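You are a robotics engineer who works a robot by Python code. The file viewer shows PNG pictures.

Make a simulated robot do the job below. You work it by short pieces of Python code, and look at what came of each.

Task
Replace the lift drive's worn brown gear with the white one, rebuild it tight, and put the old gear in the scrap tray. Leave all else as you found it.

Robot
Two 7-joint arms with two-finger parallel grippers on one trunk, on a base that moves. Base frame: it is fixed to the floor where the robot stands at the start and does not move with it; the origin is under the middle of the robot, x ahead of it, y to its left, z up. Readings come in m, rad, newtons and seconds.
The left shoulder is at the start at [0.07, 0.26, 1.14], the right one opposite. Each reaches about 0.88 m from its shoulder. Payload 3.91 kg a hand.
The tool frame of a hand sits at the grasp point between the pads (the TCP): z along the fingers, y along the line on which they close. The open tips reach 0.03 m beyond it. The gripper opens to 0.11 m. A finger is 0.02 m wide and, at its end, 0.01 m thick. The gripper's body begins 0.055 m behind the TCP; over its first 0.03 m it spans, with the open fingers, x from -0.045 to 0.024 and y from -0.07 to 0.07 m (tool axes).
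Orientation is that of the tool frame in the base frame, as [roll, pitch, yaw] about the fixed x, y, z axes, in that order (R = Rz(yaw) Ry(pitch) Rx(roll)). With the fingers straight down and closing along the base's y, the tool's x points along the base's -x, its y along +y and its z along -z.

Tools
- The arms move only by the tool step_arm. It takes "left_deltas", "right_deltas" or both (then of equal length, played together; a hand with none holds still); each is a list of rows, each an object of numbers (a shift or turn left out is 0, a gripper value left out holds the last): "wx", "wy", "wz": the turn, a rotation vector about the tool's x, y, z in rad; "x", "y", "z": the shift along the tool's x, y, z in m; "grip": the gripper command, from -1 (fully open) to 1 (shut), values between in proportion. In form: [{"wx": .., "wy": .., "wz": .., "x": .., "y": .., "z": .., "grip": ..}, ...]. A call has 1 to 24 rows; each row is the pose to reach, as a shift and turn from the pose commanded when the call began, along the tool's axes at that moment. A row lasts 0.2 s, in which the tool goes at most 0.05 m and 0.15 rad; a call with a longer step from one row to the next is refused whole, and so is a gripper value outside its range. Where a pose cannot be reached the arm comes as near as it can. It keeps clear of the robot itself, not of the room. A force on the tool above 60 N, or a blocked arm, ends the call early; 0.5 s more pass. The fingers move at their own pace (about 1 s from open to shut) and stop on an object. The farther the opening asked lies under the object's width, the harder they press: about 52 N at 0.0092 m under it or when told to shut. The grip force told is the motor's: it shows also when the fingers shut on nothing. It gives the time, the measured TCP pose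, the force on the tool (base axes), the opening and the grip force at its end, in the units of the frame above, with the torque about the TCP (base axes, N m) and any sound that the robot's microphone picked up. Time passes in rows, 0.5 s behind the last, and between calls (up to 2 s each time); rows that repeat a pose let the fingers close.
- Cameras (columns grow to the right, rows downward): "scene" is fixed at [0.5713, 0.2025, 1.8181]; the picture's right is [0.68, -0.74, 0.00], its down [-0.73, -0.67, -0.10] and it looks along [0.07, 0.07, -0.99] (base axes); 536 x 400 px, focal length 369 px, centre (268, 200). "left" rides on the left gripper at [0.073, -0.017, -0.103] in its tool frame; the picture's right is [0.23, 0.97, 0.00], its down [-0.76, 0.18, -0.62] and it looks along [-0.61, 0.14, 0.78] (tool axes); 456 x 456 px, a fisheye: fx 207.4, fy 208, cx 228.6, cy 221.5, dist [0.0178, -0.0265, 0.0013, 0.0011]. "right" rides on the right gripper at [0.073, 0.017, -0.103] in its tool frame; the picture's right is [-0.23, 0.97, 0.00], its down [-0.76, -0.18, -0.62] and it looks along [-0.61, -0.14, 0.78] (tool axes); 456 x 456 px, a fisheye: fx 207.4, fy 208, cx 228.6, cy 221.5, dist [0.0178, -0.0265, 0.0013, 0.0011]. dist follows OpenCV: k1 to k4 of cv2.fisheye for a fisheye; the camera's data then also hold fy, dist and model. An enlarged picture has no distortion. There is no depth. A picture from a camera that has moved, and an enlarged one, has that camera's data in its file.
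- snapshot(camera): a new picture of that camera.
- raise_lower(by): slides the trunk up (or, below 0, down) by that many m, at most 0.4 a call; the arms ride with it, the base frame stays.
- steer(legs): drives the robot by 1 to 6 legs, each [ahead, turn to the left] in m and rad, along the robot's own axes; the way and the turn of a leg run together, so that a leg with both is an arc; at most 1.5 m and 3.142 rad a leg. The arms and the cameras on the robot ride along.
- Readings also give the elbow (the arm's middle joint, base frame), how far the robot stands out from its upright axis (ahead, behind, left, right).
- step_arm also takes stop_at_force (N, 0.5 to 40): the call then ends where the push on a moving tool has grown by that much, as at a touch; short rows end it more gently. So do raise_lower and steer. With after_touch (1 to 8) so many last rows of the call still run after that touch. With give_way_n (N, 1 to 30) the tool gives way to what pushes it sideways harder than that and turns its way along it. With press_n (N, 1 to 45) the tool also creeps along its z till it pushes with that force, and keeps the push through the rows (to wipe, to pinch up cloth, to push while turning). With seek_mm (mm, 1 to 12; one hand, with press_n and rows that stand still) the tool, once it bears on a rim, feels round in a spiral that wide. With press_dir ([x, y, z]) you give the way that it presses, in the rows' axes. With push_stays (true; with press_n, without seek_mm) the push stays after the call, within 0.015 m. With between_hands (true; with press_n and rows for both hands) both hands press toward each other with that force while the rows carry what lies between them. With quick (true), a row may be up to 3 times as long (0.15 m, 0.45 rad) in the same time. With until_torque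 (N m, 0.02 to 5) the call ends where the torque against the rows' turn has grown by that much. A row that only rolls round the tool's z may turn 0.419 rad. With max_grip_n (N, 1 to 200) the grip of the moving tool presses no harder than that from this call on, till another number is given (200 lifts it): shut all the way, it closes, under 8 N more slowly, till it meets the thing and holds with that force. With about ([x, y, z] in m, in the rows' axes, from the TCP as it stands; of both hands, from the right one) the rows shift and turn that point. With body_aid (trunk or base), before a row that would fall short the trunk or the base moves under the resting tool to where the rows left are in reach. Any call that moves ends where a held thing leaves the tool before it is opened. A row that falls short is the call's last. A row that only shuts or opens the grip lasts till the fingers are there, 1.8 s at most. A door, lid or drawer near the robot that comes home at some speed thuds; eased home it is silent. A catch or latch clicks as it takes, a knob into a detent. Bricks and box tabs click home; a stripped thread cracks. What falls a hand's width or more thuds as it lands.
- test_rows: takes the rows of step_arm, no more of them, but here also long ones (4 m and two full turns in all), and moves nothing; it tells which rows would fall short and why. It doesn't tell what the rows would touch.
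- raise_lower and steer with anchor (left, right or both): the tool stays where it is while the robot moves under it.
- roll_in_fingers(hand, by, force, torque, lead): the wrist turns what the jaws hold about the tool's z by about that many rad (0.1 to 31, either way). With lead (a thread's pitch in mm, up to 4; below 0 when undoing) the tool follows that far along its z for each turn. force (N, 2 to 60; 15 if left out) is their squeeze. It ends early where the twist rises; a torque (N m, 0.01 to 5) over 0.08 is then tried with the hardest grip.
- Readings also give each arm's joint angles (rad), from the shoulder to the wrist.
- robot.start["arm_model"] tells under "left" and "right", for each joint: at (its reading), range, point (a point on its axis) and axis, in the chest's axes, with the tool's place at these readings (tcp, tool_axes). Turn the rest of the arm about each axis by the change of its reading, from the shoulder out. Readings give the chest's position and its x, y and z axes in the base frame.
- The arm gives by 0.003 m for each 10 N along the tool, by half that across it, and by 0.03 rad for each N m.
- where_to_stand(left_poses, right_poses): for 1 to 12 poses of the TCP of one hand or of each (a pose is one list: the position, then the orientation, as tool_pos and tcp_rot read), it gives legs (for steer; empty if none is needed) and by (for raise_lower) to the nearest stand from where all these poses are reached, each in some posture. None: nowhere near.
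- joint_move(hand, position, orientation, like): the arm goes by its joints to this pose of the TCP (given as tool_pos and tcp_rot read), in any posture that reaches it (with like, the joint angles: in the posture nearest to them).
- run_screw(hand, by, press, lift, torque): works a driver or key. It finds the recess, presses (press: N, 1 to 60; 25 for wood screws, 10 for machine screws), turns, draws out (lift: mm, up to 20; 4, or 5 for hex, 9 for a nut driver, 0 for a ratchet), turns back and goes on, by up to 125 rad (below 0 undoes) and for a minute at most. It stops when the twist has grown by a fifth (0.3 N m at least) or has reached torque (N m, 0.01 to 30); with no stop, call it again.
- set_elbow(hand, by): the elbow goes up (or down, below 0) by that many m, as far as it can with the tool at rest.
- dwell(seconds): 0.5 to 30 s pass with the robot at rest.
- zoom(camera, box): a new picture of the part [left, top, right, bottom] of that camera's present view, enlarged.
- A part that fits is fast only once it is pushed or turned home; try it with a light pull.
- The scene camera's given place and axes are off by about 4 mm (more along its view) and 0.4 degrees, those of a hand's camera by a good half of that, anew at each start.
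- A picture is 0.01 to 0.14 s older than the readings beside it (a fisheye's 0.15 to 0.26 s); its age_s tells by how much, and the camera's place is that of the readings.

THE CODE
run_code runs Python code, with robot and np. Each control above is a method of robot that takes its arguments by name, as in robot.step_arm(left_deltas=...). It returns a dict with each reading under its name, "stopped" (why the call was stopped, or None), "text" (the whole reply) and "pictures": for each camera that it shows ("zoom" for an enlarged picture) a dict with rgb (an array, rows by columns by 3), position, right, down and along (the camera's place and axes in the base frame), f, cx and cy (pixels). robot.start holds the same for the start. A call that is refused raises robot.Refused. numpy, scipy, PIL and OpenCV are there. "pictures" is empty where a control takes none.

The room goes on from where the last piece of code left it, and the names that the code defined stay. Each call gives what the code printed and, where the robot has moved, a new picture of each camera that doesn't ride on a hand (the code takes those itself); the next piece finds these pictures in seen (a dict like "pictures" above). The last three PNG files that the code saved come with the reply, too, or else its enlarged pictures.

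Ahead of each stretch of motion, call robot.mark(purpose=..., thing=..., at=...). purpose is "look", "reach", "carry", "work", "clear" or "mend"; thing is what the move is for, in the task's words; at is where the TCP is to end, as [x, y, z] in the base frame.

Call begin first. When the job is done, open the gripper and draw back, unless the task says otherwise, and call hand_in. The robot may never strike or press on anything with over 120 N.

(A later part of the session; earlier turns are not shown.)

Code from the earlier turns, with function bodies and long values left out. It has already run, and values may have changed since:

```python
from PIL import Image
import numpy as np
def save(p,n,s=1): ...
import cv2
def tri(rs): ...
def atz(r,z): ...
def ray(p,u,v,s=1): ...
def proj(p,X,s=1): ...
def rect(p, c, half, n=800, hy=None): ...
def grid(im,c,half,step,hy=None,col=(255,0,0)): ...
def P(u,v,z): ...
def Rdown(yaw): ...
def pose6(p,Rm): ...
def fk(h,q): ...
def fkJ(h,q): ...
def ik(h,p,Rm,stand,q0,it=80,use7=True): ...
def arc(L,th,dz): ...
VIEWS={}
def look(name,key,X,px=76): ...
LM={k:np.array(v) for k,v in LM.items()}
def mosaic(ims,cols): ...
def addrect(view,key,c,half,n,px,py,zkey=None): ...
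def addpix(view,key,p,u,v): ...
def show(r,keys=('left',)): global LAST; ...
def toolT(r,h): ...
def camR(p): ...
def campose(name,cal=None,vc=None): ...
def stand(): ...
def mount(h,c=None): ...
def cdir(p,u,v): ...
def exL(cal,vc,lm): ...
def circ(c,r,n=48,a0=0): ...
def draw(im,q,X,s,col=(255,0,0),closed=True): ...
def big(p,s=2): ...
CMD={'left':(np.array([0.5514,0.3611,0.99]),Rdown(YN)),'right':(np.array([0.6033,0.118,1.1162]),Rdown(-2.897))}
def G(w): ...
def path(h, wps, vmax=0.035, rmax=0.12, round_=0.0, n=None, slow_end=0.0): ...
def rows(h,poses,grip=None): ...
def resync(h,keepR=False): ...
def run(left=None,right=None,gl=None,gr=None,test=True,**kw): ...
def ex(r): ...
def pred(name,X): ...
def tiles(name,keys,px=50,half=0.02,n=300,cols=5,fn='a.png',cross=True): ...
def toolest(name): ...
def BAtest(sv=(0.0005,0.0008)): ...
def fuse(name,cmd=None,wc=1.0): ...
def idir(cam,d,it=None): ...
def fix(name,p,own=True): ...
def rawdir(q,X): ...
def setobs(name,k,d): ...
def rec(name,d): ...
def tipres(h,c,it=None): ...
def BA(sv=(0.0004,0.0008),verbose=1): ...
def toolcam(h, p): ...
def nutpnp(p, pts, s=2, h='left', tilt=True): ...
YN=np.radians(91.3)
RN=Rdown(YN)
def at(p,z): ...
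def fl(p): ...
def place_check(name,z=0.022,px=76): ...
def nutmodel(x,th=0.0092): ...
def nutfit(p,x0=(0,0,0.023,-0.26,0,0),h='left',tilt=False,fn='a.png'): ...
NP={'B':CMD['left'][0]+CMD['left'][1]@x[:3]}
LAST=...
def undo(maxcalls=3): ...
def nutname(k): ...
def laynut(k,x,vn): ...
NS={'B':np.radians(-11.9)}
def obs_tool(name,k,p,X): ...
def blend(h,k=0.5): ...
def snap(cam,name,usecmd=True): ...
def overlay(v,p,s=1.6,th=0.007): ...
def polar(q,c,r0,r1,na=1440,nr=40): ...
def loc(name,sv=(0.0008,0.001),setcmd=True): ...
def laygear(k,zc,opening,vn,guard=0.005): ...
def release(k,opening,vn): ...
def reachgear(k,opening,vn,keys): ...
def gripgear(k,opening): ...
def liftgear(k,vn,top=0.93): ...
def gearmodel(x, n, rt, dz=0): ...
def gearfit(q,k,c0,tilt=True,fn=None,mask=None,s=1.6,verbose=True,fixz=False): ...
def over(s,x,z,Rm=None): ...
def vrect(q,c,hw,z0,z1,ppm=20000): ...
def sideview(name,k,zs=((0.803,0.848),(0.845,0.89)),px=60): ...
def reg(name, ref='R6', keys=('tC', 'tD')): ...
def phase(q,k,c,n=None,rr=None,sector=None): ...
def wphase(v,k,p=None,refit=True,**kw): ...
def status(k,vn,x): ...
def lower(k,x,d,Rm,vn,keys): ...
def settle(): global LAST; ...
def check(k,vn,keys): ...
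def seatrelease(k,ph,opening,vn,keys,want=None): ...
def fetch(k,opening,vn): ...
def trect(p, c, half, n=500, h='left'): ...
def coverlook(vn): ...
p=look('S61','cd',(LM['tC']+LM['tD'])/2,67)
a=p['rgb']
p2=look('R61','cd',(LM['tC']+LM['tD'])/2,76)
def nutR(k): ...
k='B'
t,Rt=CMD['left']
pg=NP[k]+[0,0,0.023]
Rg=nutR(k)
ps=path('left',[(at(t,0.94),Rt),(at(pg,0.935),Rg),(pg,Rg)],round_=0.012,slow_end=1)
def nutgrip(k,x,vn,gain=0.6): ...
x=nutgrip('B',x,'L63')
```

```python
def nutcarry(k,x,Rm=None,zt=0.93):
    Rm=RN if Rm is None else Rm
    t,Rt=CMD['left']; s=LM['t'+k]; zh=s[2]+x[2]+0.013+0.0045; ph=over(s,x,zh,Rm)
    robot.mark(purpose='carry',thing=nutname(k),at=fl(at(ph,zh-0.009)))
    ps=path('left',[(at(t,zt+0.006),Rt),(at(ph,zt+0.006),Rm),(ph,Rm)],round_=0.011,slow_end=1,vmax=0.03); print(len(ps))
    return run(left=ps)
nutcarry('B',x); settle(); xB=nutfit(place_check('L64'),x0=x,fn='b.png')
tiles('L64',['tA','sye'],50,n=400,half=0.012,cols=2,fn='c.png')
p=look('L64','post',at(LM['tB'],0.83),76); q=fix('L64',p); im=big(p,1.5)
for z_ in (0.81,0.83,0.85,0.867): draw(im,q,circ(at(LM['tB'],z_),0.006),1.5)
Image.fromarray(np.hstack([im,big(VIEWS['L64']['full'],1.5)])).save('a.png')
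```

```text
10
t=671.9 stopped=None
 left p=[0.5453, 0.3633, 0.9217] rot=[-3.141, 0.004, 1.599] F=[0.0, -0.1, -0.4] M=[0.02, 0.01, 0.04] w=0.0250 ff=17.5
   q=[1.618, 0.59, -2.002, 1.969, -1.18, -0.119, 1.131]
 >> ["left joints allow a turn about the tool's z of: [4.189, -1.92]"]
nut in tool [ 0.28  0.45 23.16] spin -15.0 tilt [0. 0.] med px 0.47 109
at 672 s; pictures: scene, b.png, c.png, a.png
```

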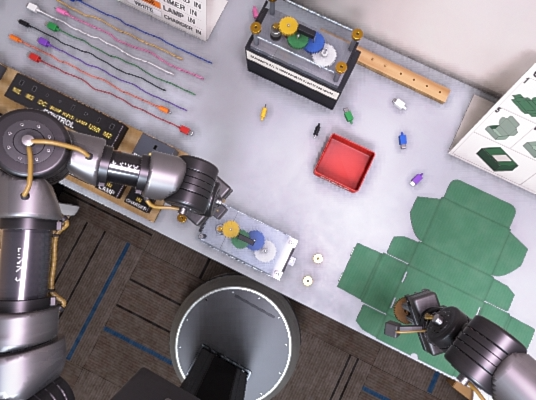

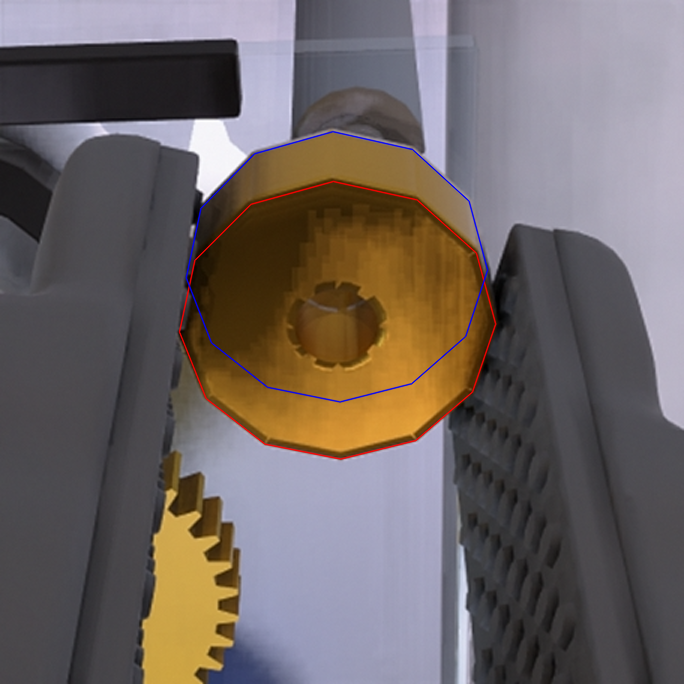

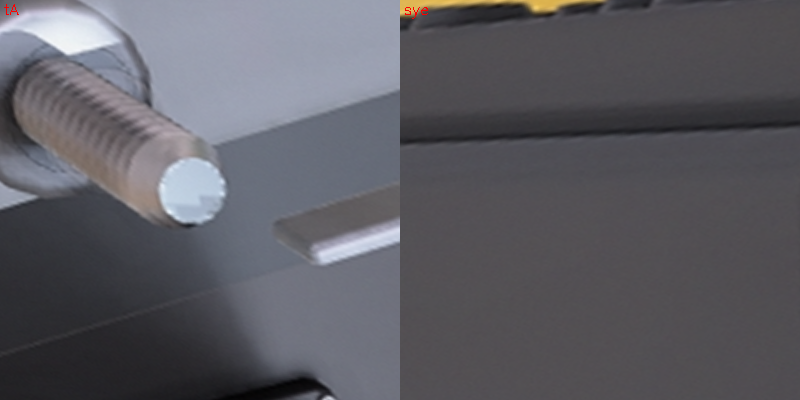

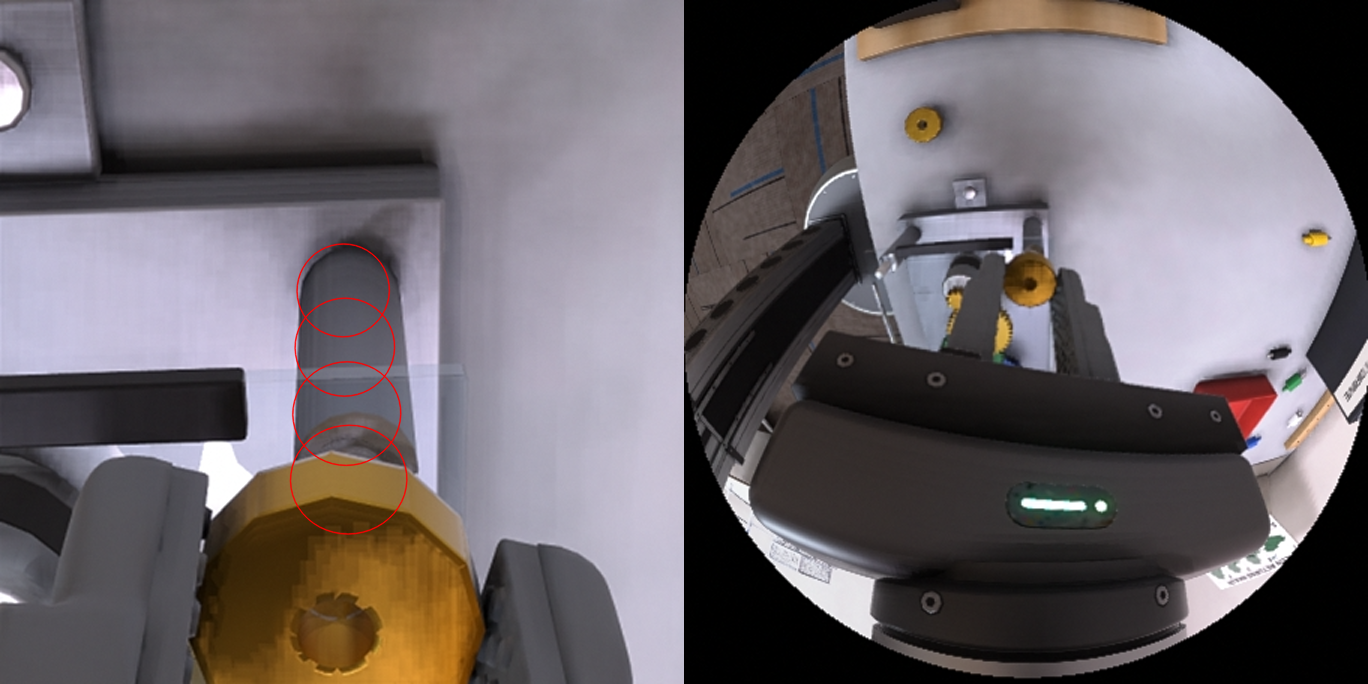

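```python
rec('L64',{'tA':(192,190)}); t,Rt=loc('L64',setcmd=False)
def postview(vn,k,x,fn='a.png',r=0.0065):
    t,Rt=toolest(vn); nb=t+Rt@np.array([x[0],x[1],x[2]+0.013]); print('nut bottom',nb,'stud - nut mm',np.round((LM['t'+k]-nb)*1e3,2))
    p=look(vn,'post',at(LM['t'+k],0.845),50); q=fix(vn,p); im=big(p,2)
    for z_ in (0.8085,0.867):
        for u in proj(q,circ(at(LM['t'+k],z_),r))[::4]: cv2.circle(im,(int(u[0]*2),int(u[1]*2)),1,(255,0,0),-1)
    c=at(LM['t'+k],0.867); im2=rect(q,c,0.012,912)
    cv2.circle(im2,(456,456),int(r/0.012*456),(255,0,0),1); cv2.drawMarker(im2,(456,456),(255,0,0))
    Image.fromarray(np.hstack([im,im2])).save(fn)
postview('L64','B',xB)
```

```text
loc [0.5448 0.3632 0.9214] [ 3.1409 -0.0009  1.5985] res mm [0.01] | cmd [0.5466 0.3641 0.9201]
nut bottom [0.5453 0.3635 0.8853] stud - nut mm [ 1.75  0.95 -5.73]
at 672 s; pictures: a.png
```

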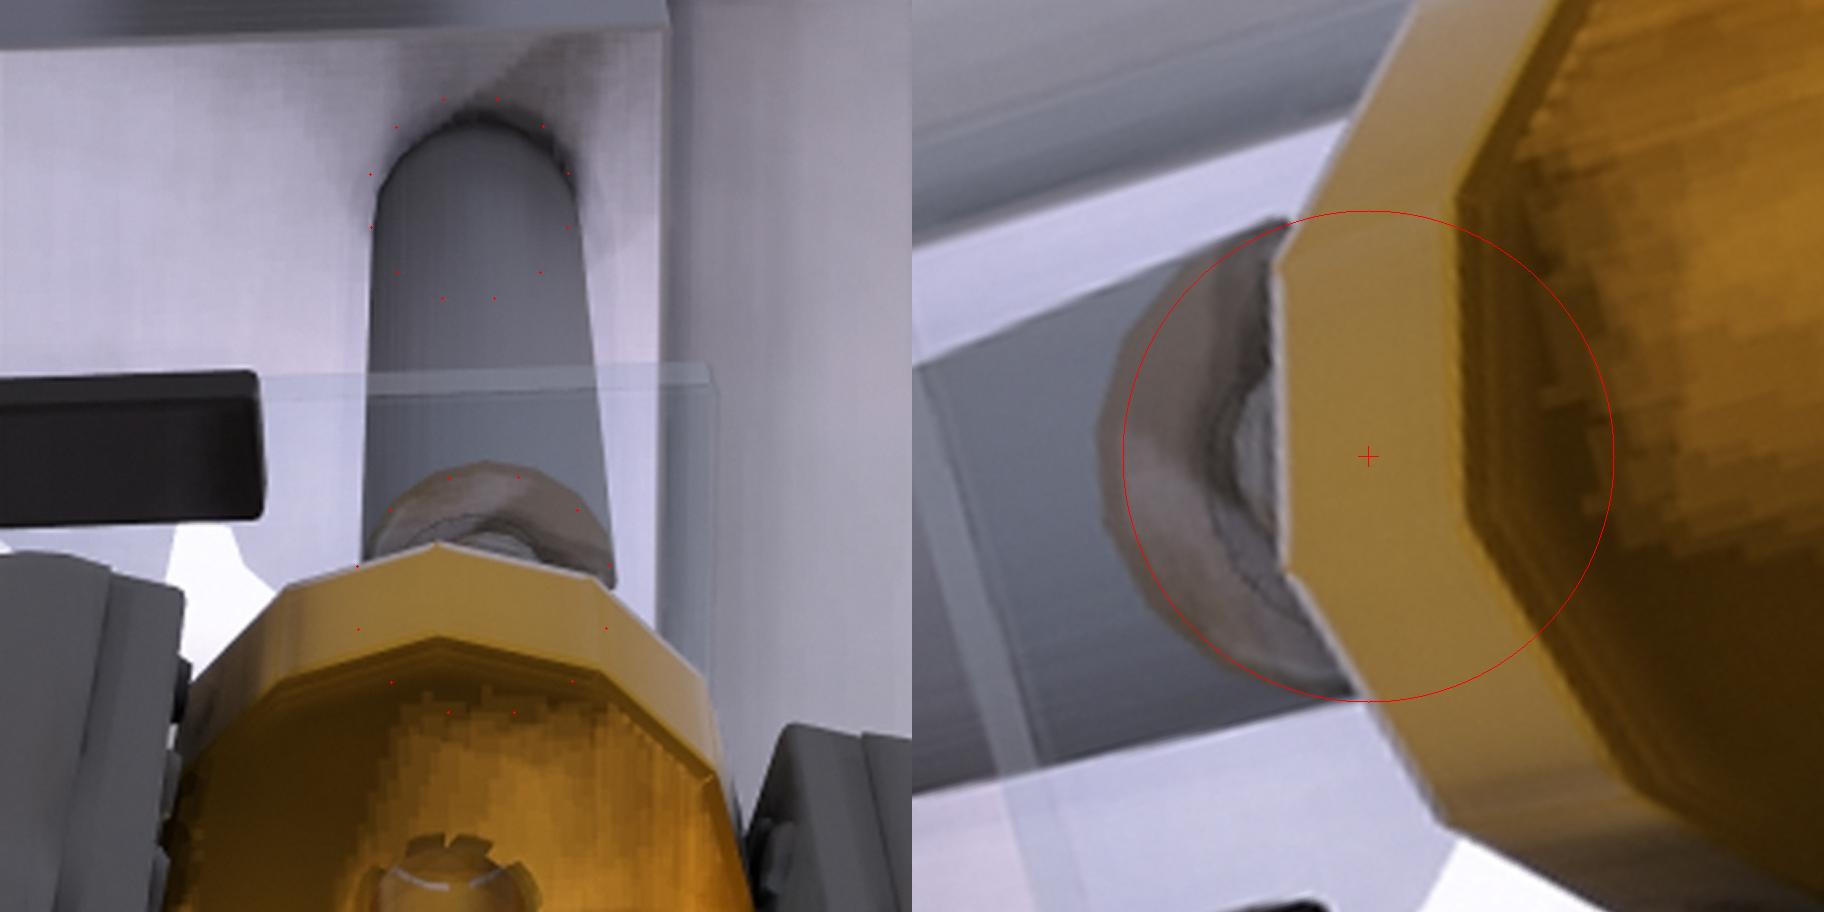

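```python
ims=[]
for k in ('tA','tB'):
    q=fix('L61',VIEWS['L61']['z'][k])
    for z_ in (0.865,0.866,0.867):
        im=rect(q,at(LM[k],z_),0.009,450); im=np.clip((im.astype(float)-120)*2+130,0,255).astype('u1').copy(); cv2.circle(im,(225,225),int(0.0065/0.009*225),(255,0,0),1); ims.append(im)
Image.fromarray(mosaic(ims,3)).save('a.png')
```

```text
at 672 s; pictures: a.png
```

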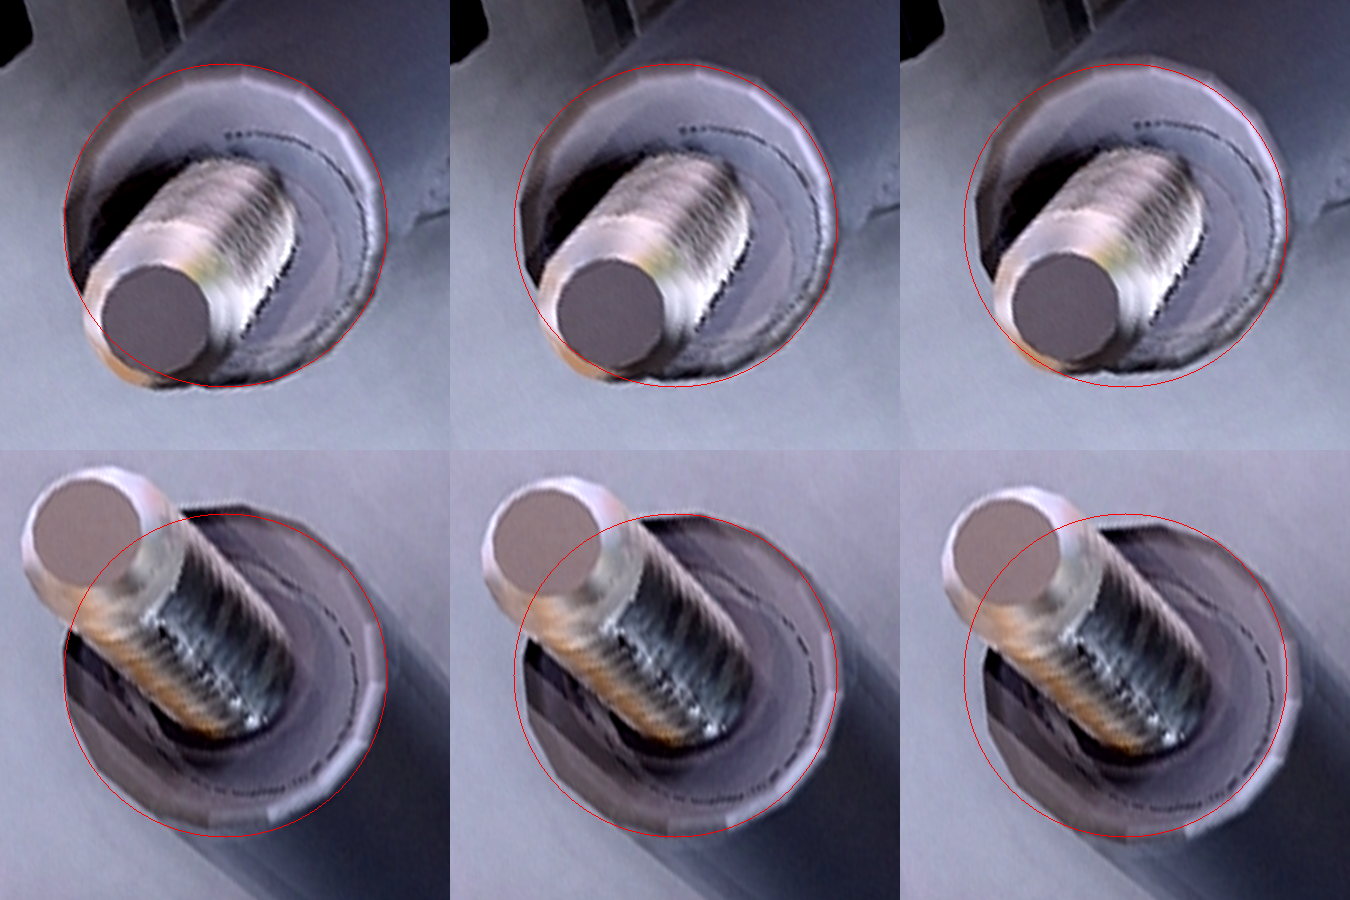

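```python
for k in 'ABCD': LM['p'+k]=at(LM['t'+k],0.8655)
def nutoff(vn,k,x):
    t,Rt=toolest(vn); nb=t+Rt@np.array([x[0],x[1],x[2]+0.013]); d=LM['t'+k]-nb; print('stud - nut mm',np.round(d*1e3,2)); return d
def nutlower(k,d,gain=0.75,f=4):
    t,Rt=CMD['left']; dd=np.array([d[0],d[1],0])*gain; gap=-d[2]
    dz=[0.0008,0.002]; 
    while dz[-1]<gap+0.009: dz.append(dz[-1]+0.0015)
    robot.mark(purpose='carry',thing=nutname(k),at=fl(t+dd-[0,0,gap+0.005]))
    return run(left=[(t+dd-[0,0,z],Rt) for z in dz],stop_at_force=f)
def nutstate(vn,k,x,lm):
    settle(); x=nutfit(place_check(vn),x0=x,fn='b.png'); tiles(vn,lm,50,n=400,half=0.012,cols=len(lm),fn='c.png'); return x
d=nutoff('L64','B',xB); r=nutlower('B',d); xB=nutstate('L65','B',xB,['tA']); print(LAST['text'][:400])
```

```text
stud - nut mm [ 1.75  0.95 -5.73]
t=675.2 stopped=stopped in row 11 (left hand): the force on the tool changed by as much as was asked; the commanded pose now lies on the row's line, as far along as the tool got
 left p=[0.5463, 0.3633, 0.9098] rot=[3.135, 0.005, 1.597] F=[2.1, -1.4, -0.2] M=[-0.02, -0.03, -0.01] w=0.0250 ff=18.3
   q=[1.6, 0.585, -2.026, 1.946, -1.145, -0.134, 1.108]
 >> ["left joints allow a turn about the tool's z of: [4.189, -1.92]", "stopped in row 11 (left hand): the force on the tool changed by as much as was asked; the commanded pose now lies on the row's line, as far along as the tool got"]
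nut in tool [ 0.08  0.45 23.29] spin -16.0 tilt [0. 0.] med px 0.45 112
time_s: 675.7
left_tool_pos: [0.5463, 0.3633, 0.9098]
left_tcp_rot: [3.135, 0.005, 1.597]
left_contact_force: [2.8, -2.3, 1.0]
left_mean force: [1.65, -2.06, 0.49]
left_moment: [-0.03, -0.02, 0.0]
left_grip_width: 0.025
left_finger_force: 18.0
left_joint angles: [1.6, 0.585, -2.026, 1.946, -1.145, -0.134, 1.108]
left_elbow: [0.4369, 0.5489, 1.2729]
right_tool_pos: [0.6686, -0.1294, 0.9996]
right_t
at 676 s; pictures: scene, b.png, c.png
```

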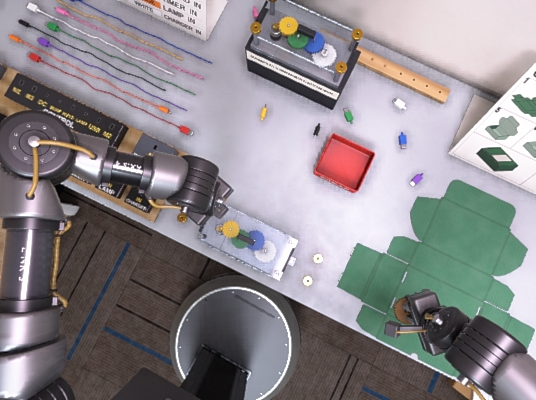

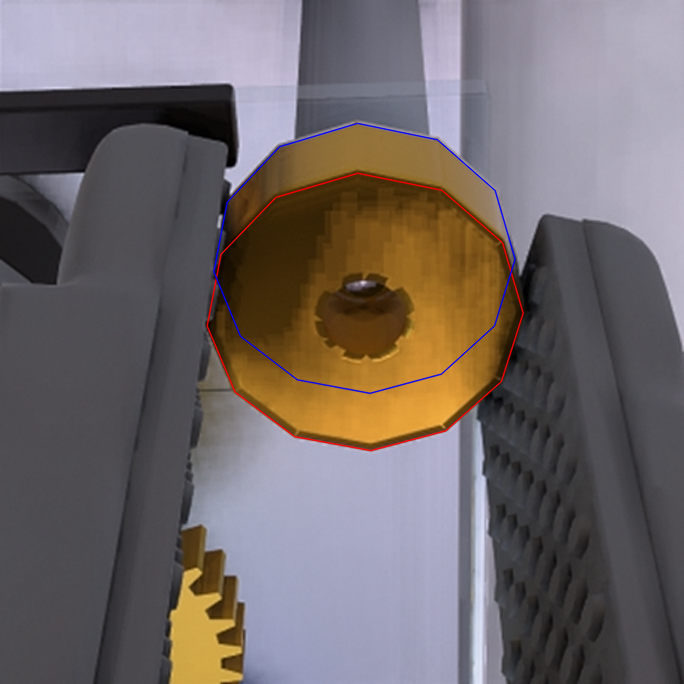

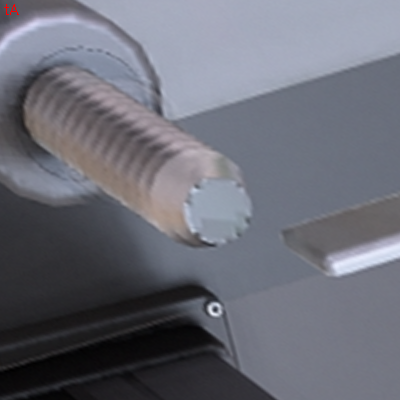

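```python
rec('L65',{'tA':(218,212)}); loc('L65',setcmd=False); nutoff('L65','B',xB)
robot.mark(purpose='work',thing=nutname('B'),at=fl(CMD['left'][0]-[0,0,0.004]))
r=robot.roll_in_fingers(hand='left',by=31,force=15,torque=0.15,lead=1.0); show(r); ex(r); resync('left'); print(r['text'])
settle(); x=nutfit(place_check('L66'),x0=(0,0,0.023,-0.26,0,0)); t,Rt=toolest('L66'); print('nut top',t+Rt@x[:3])
```

```text
loc [0.547  0.3639 0.9087] [3.1377 0.0037 1.598 ] res mm [0.02] | cmd [0.5463 0.3633 0.9098]
stud - nut mm [-0.58  0.6   7.1 ]
t=736.8 stopped=None
 left p=[0.5478, 0.3654, 0.9066] rot=[3.137, -0.012, -2.247] F=[0.5, -1.0, 0.0] M=[-0.02, 0.01, 0.0] w=0.0392 ff=0.0
   q=[1.368, 0.632, -1.653, 1.897, -1.431, -0.206, -2.806]
 >> ['left_mean force: [-0.07, 0.02, -0.36]', 'fingers rolled: 19.548', 'strokes: 7']
time_s: 736.8
left_tool_pos: [0.5478, 0.3654, 0.9066]
left_tcp_rot: [3.137, -0.012, -2.247]
left_contact_force: [0.5, -1.0, 0.0]
left_mean force: [-0.07, 0.02, -0.36]
left_moment: [-0.02, 0.01, 0.0]
left_grip_width: 0.0392
left_finger_force: 0.0
left_joint angles: [1.368, 0.632, -1.653, 1.897, -1.431, -0.206, -2.806]
left_elbow: [0.4181, 0.554, 1.2116]
right_tool_pos: [0.6684, -0.1292, 0.9997]
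right_tcp_rot: [-3.14, 0.004, 2.62]
right_contact_force: [-0.6, -0.1, -0.1]
right_mean force: [-0.1, 0.19, -0.41]
right_moment: [0.02, 0.02, 0.0]
right_grip_width: 0.0155
right_finger_force: 14.0
right_joint angles: [1.948, 0.606, -2.224, 2.077, -1.056, 0.07, -2.559]
right_elbow: [0.6354, -0.3289, 1.3783]
trunk travel left (down, up): [-0.788, 0.152]
robot x, y, heading: [0.1549, 0.0172, 0.245]
stands out: [0.538, 0.284, 0.525, 0.535]
chest position: [0.1585, 0.0193, 1.2768]
chest axes: [[0.9703, 0.2418, -0.0003], [-0.2418, 0.9703, 0.0], [0.0003, 0.0, 1.0]]
fingers rolled: 19.548
strokes: 7
nut in tool [-1.91  0.56 22.98] spin -18.3 tilt [0. 0.] med px 0.23 116
nut top [0.5478 0.3668 0.8831]
at 737 s; pictures: scene, a.png
```

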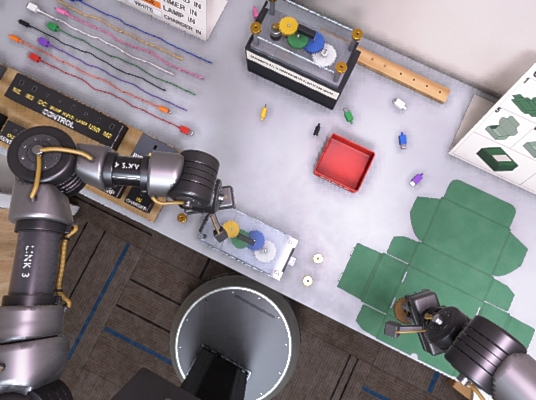

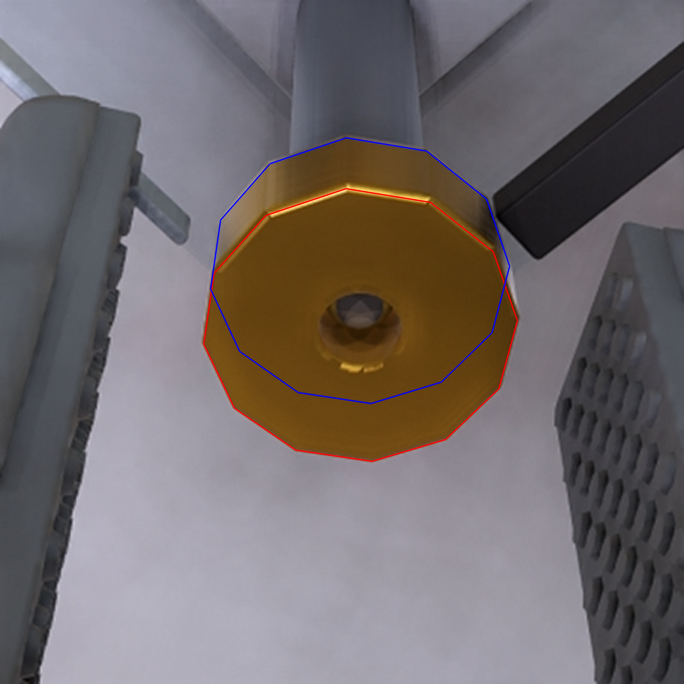

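```python
robot.mark(purpose='work',thing=nutname('B'),at=fl(CMD['left'][0]-[0,0,0.001]))
r=robot.roll_in_fingers(hand='left',by=15,force=15,torque=0.15,lead=1.0); show(r); ex(r); resync('left'); print(r['text'][:600])
settle(); x=nutfit(place_check('L67'),x0=(-0.001,0,0.023,-0.26,0,0)); t,Rt=toolest('L67'); print('nut top',t+Rt@x[:3])
```

```text
t=779.9 stopped=the twist at the wrist rose to the torque asked for
 left p=[0.5471, 0.3643, 0.9046] rot=[-3.141, 0.009, 0.89] F=[-0.3, 0.0, -0.1] M=[-0.03, -0.01, 0.01] w=0.0398 ff=0.0
   q=[1.318, 0.634, -1.58, 1.887, -1.48, -0.234, 0.318]
 >> ['left_mean force: [-0.04, 0.08, 0.13]', 'fingers rolled: 6.161', 'strokes: 5', 'stopped: the twist at the wrist rose to the torque asked for']
time_s: 779.9
left_tool_pos: [0.5471, 0.3643, 0.9046]
left_tcp_rot: [-3.141, 0.009, 0.89]
left_contact_force: [-0.3, 0.0, -0.1]
left_mean force: [-0.04, 0.08, 0.13]
left_moment: [-0.03, -0.01, 0.01]
left_grip_width: 0.0398
left_finger_force: 0.0
left_joint angles: [1.318, 0.634, -1.58, 1.887, -1.48, -0.234, 0.318]
left_elbow: [0.4172, 0.5554, 1.1967]
right_tool_pos: [0.6684, -0.1292, 0.9998]
right_tcp_rot: [-3.14, 0.004, 2.62]
right_contact_force: [0.0, -0.4, -1.3]
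right_mean force: [-0.05, -0.39, -0.31]
right_moment: [0.03, -0.01, 0.02]
right_grip_width: 0.0155
right_finger_force: 13.5
right_
nut in tool [-1.65  0.2  20.81] spin -10.3 tilt [0. 0.] med px 0.27 122
nut top [0.5462 0.3631 0.8834]
at 780 s; pictures: scene, a.png
```

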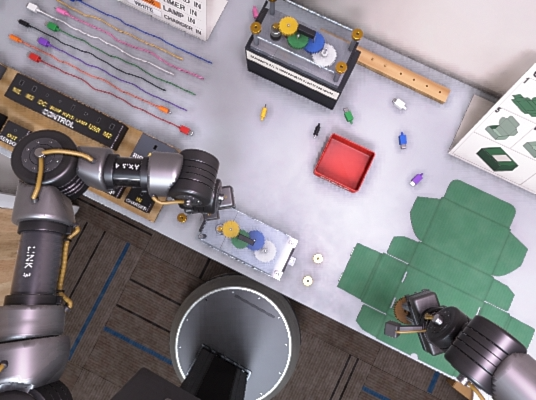

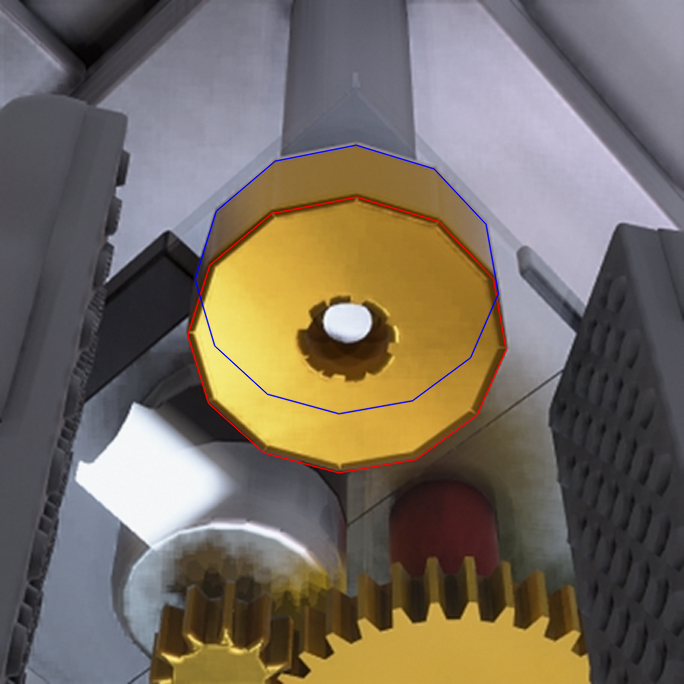

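```python
for n,v in VIEWS.items():
    if v['cam']=='left' and int(n[1:].rstrip('abcdefgh') or 0)<19: print(n,list(v['z'].keys()),np.round(v['rd'].get('left_tool_pos',[0]),4),v['rd'].get('left_grip_width'),v['rd'].get('time_s'))
```

```text
L0 ['A', 'B', 'C', 'D', 'sbr', 'sbl', 'sgr', 'sye', 'wh'] [0.5039 0.3835 1.0472] 0.1098 0.0
L1 ['A', 'B', 'C', 'D', 'sbr', 'sbl', 'sgr', 'sye', 'wh'] [0.5524 0.5112 1.1983] 0.1098 4.5
L2 ['A', 'B', 'C', 'D', 'sbr', 'sbl', 'sgr', 'sye', 'wh', 'f-1', 'f1'] [0.5515 0.3619 0.9895] 0.1098 9.8
L3 ['B', 'A', 'wh'] [0.5464 0.365  0.906 ] 0.0401 12.4
L4 ['B', 'wh'] [0.547  0.3657 0.9057] 0.0392 46.0
L5 ['B'] [0.5479 0.3656 0.9096] 0.0392 119.6
L6 ['B'] [0.5459 0.3639 0.9134] 0.0254 136.8
L7 ['held'] [0.5189 0.4399 0.8324] 0.0254 141.4
L8 ['held'] [0.5191 0.44   0.8322] 0.0402 142.0
L9 ['held', 'full'] [0.4628 0.34   0.9069] 0.0402 144.4
L10 ['held'] [0.4623 0.3413 0.9151] 0.0237 261.7
L11 ['held'] [0.4571 0.4202 0.8334] 0.0405 266.4
L12 ['held', 'D', 'sbr', 'sbl'] [0.6094 0.1565 0.9044] 0.0405 270.2
L13 ['held'] [0.6078 0.1589 0.9122] 0.0237 385.5
L14 ['held'] [0.6258 0.0749 0.8311] 0.0403 390.9
L15 ['held', 'sbr', 'sbl', 'sgr', 'handle', 'sC'] [0.525  0.1299 0.9062] 0.0403 393.5
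L16 ['held'] [0.5229 0.1337 0.9168] 0.0236 535.4
L17 ['held'] [0.5639 0.0554 0.8351] 0.0405 540.0
L18 ['held', 'tA', 'tB', 'sye'] [0.5359 0.2494 0.9033] 0.0319 543.7
at 780 s; pictures: none, as the robot has not moved
```

```python
def depthview(p,x=None):
    if x is None: x=nutfit(p,fn=None)
    q=toolcam('left',p); c=np.array([x[0],x[1],x[2]+0.0034]); im=rect(q,c,0.006,360).copy()
    im=np.clip(im.astype(float)*1.3,0,255).astype('u1').copy()
    cv2.circle(im,(180,180),int(0.0021/0.006*180),(255,0,0),1); return im
ims=[depthview(VIEWS[n]['z'][k]) for n,k in (('L3','B'),('L4','B'),('L9','held'),('L12','held'),('L15','held'),('L65','held'),('L66','held'),('L67','held'))]
Image.fromarray(mosaic(ims,4)).save('a.png')
for n,k in (('L3','B'),('L9','held'),('L12','held'),('L15','held'),('L66','held'),('L67','held')):
    xx=nutfit(VIEWS[n]['z'][k],fn=None); yaw=VIEWS[n]['rd']['left_tcp_rot'][2]; print(n,'nut yaw mod 30',np.degrees(yaw-xx[3])%30)
```

```text
nut in tool [-1.15  0.62 23.61] spin -15.4 tilt [-0.  0.] med px 0.51 121
nut in tool [-1.9  0.2 22. ] spin -15.1 tilt [-0.  0.] med px 0.41 118
nut in tool [-1.36 -0.53 26.13] spin -15.0 tilt [0. 0.] med px 0.26 123
nut in tool [-0.98  0.56 23.66] spin -15.3 tilt [-0.  0.] med px 0.26 123
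nut in tool [ 0.71 -0.67 25.04] spin -15.2 tilt [-0.  0.] med px 0.25 121
nut in tool [ 0.06  0.46 23.3 ] spin -16.0 tilt [0. 0.] med px 0.42 112
nut in tool [-1.91  0.56 22.98] spin -18.3 tilt [0. 0.] med px 0.23 116
nut in tool [-1.65  0.2  20.81] spin -10.3 tilt [0. 0.] med px 0.26 122
nut in tool [-1.15  0.62 23.61] spin -15.4 tilt [-0.  0.] med px 0.51 121
L3 nut yaw mod 30 16.7017068163224
nut in tool [-1.36 -0.53 26.13] spin -15.0 tilt [0. 0.] med px 0.26 123
L9 nut yaw mod 30 16.533350658687482
nut in tool [-0.98  0.56 23.66] spin -15.3 tilt [-0.  0.] med px 0.26 123
L12 nut yaw mod 30 16.738869485946324
nut in tool [ 0.71 -0.67 25.04] spin -15.2 tilt [-0.  0.] med px 0.25 121
L15 nut yaw mod 30 16.80395944961792
nut in tool [-1.91  0.56 22.98] spin -18.3 tilt [0. 0.] med px 0.23 116
L66 nut yaw mod 30 9.525298893724383
nut in tool [-1.65  0.2  20.81] spin -10.3 tilt [0. 0.] med px 0.26 122
L67 nut yaw mod 30 1.2994837129498364
at 780 s; pictures: a.png
```

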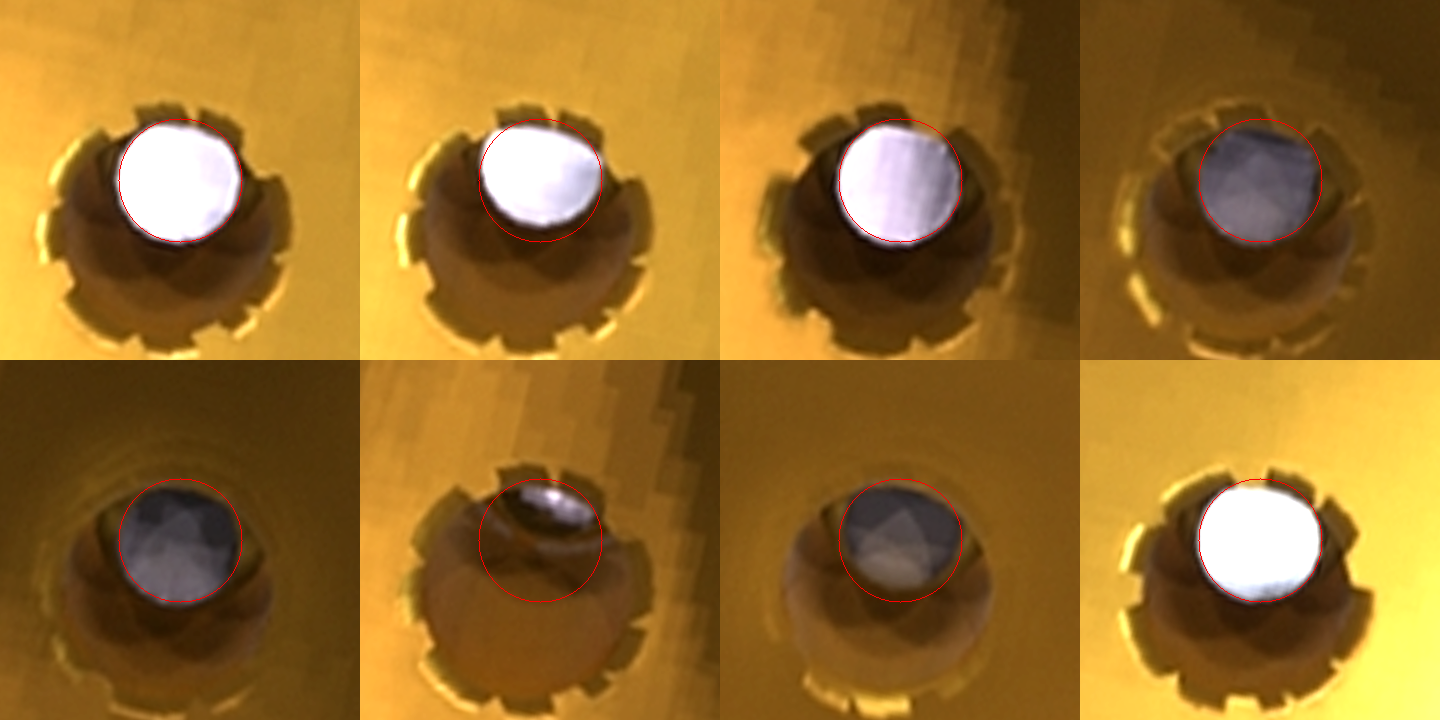

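```python
def nutreach(k,vn,via=None):
    t,Rt=CMD['left']; y0=np.arctan2(Rt[1,0],Rt[0,0]); q7=LAST['left_joint angles'][6]; 
    pg=NP[k]+[0,0,0.023]; yg=YN-(NS[k]+np.radians(15)); Rg=Rdown(yg)
    # unwrap the present yaw by the wrist's reading
    y0+=2*np.pi*np.round((q7+0.5-y0)/(2*np.pi)); print('yaw',y0,'->',yg)
    robot.mark(purpose='reach',thing=nutname(k),at=fl(pg))
    a=at(t,0.934); b=at(pg,0.93); wps=[(a,Rdown(y0+0.05*(yg-y0)))]
    for s in (0.25,0.5,0.75,1.0): wps.append((a+s*(b-a),Rdown(y0+(0.05+0.7*s)*(yg-y0))))
    wps+=[(at(pg,0.87),Rg),(pg,Rg)]
    ps=path('left',wps,round_=0.011,slow_end=1,rmax=0.14); print(len(ps))
    while len(ps)>24: run(left=ps[:len(ps)-20],gl=G(0.040)); ps=ps[len(ps)-20:]
    run(left=ps,gl=G(0.040)); settle(); return nutfit(place_check(vn))
x=nutreach('A','L68')
```

```text
yaw 0.8900000000000001 -> 1.7188925340042296
11
t=783.0 stopped=None
 left p=[0.4552, 0.4209, 0.8324] rot=[3.141, 0.0, 1.713] F=[-0.7, -0.2, -0.7] M=[0.01, -0.01, 0.0] w=0.0398 ff=0.0
   q=[1.347, 0.831, -1.998, 2.025, -1.086, -0.386, 1.03]
 >> ["left joints allow a turn about the tool's z of: [4.014, -1.92]"]
nut in tool [-1.73  1.39 21.87] spin -15.4 tilt [0. 0.] med px 0.25 119
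at 784 s; pictures: scene, a.png
```

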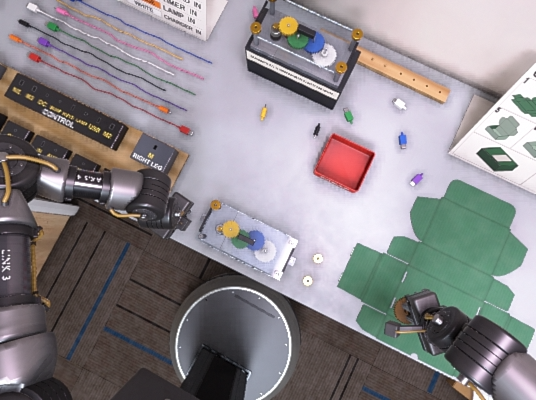

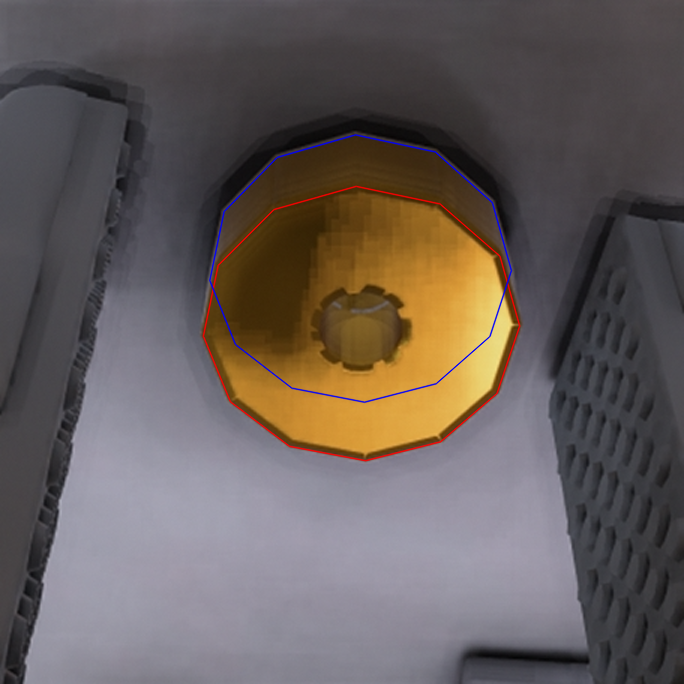

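```python
x=nutgrip('A',x,'L69',gain=0.7)
assert LAST['left_finger_force']>12 and abs(LAST['left_grip_width']-0.025)<0.0015 and np.hypot(x[0],x[1])<0.002
nutcarry('A',x); settle(); xA=nutfit(place_check('L70'),x0=x,fn='b.png')
def posttiles(vn,k,others):
    tiles(vn,['p'+k]+others,50,n=500,half=0.012,cols=3,fn='c.png'); im=np.array(Image.open('c.png').convert('RGB'))
    cv2.circle(im,(250,250),int(0.0065/0.012*250),(255,0,0),1); Image.fromarray(im).save('c.png')
posttiles('L70','A',['B','sye']); save(VIEWS['L70']['full'],'a.png',1.5)
```

```text
t=785.2 stopped=None
 left p=[0.457, 0.4199, 0.8332] rot=[-3.141, 0.0, 1.715] F=[0.2, 0.4, -0.7] M=[0.02, 0.02, 0.03] w=0.0234 ff=20.1
   q=[1.351, 0.827, -1.997, 2.023, -1.091, -0.382, 1.033]
 >> ["left joints allow a turn about the tool's z of: [4.014, -1.92]"]
nut in tool [-1.28  0.45 22.68] spin -21.4 tilt [0. 0.] med px 0.26 102
Traceback (most recent call last):
  File "code121", line 2, in <module>
    assert LAST['left_finger_force']>12 and abs(LAST['left_grip_width']-0.025)<0.0015 and np.hypot(x[0],x[1])<0.002
           ^^^^^^^^^^^^^^^^^^^^^^^^^^^^^^^^^^^^^^^^^^^^^^^^^^^^^^^^^^^^^^^^^^^^^^^^^^^^^^^^^^^^^^^^^^^^^^^^^^^^^^^^
AssertionError
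at 785 s; pictures: scene, a.png
```

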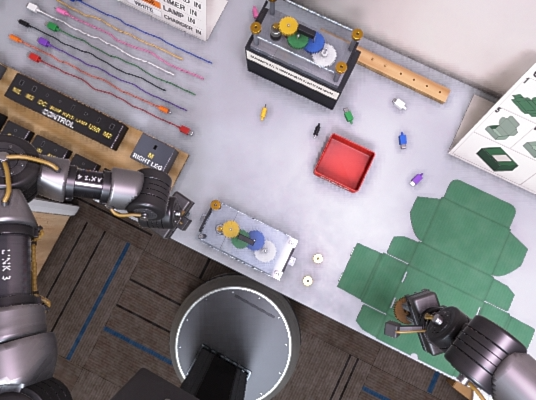

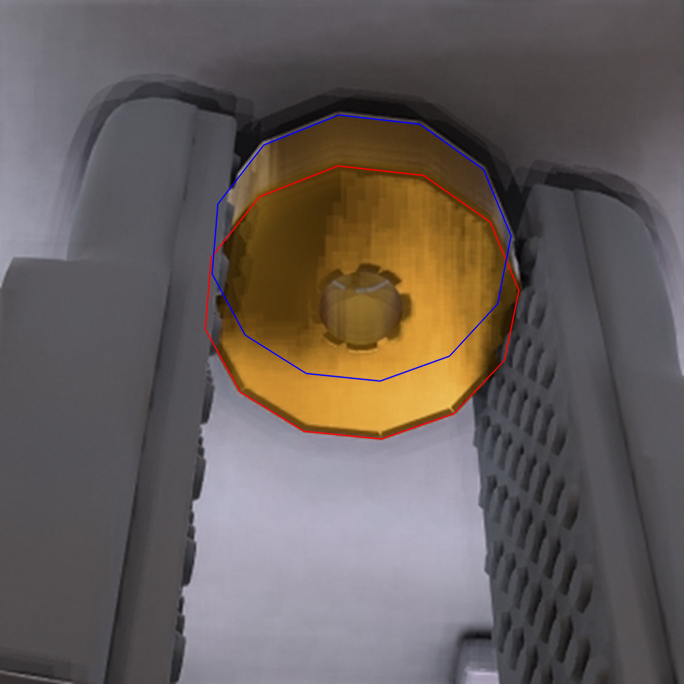

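```python
nutcarry('A',x); settle(); xA=nutfit(place_check('L70'),x0=x,fn='b.png')
def posttiles(vn,k,others):
    tiles(vn,['p'+k]+others,50,n=500,half=0.012,cols=3,fn='c.png'); im=np.array(Image.open('c.png').convert('RGB'))
    cv2.circle(im,(250,250),int(0.0065/0.012*250),(255,0,0),1); Image.fromarray(im).save('c.png')
posttiles('L70','A',['B','sye']); save(VIEWS['L70']['full'],'a.png',1.5)
```

```text
10
t=787.6 stopped=None
 left p=[0.4644, 0.3445, 0.9185] rot=[-3.138, -0.002, 1.593] F=[1.0, 0.3, 0.7] M=[0.05, 0.02, 0.0] w=0.0234 ff=20.1
   q=[1.559, 0.63, -1.988, 2.272, -1.244, -0.276, 1.379]
 >> ["left joints allow a turn about the tool's z of: [4.363, -1.571]"]
nut in tool [-1.22  0.44 22.56] spin -21.4 tilt [0. 0.] med px 0.27 104
at 788 s; pictures: scene, b.png, c.png, a.png
```

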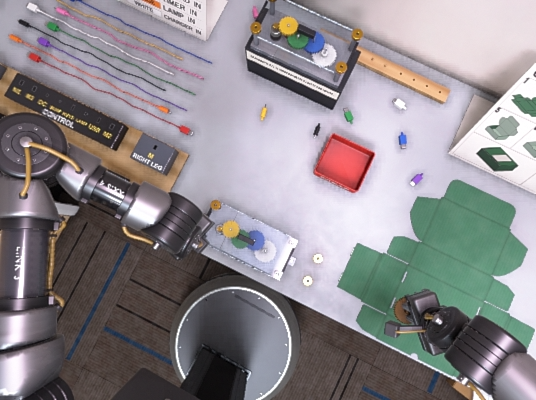

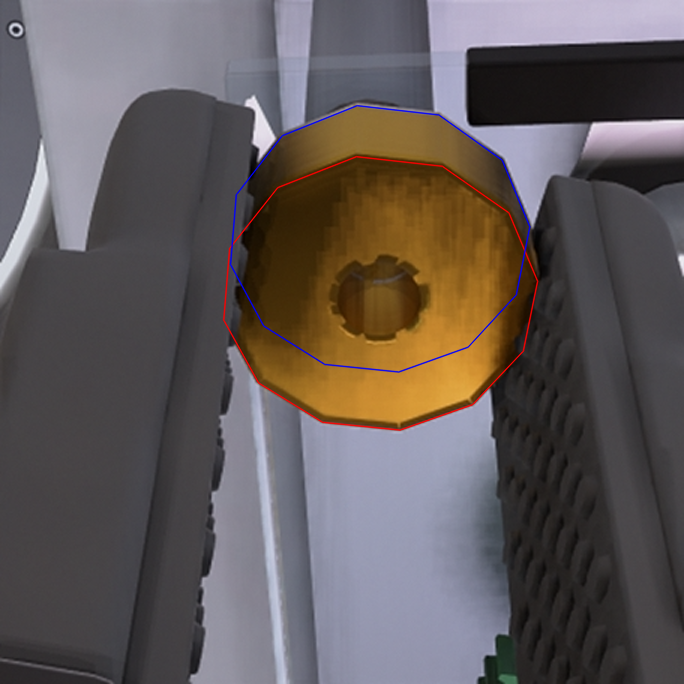

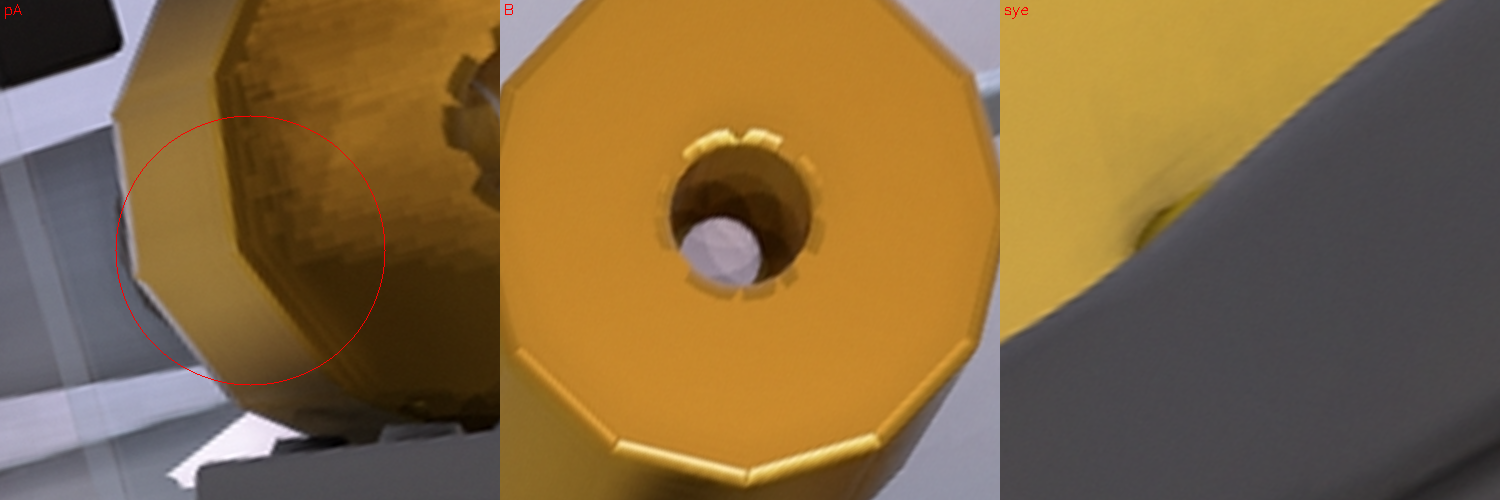

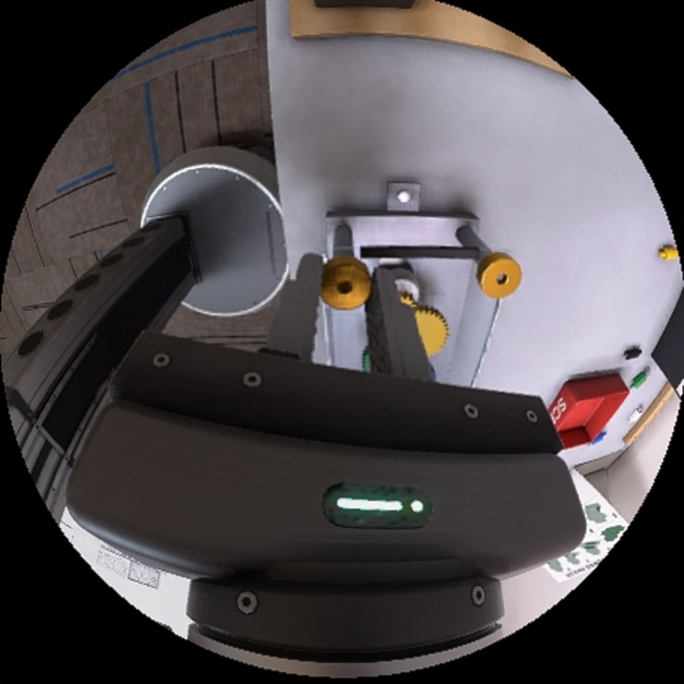

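```python
rec('L70',{'B':(741,214)}); loc('L70',setcmd=False); d=nutoff('L70','A',xA)
def postview(vn,k,fn='a.png',r=0.0065):
    p=look(vn,'post',at(LM['t'+k],0.845),50); q=fix(vn,p); im=big(p,2)
    for z_ in (0.8125,0.84,0.8655): draw(im,q,circ(at(LM['t'+k],z_),r),2)
    Image.fromarray(im).save(fn)
postview('L70','A')
```

```text
loc [0.4625 0.3426 0.9179] [-3.1405 -0.001   1.5948] res mm [0.03] | cmd [0.4621 0.3405 0.9198]
stud - nut mm [-0.37 -2.19 -2.78]
at 788 s; pictures: a.png
```

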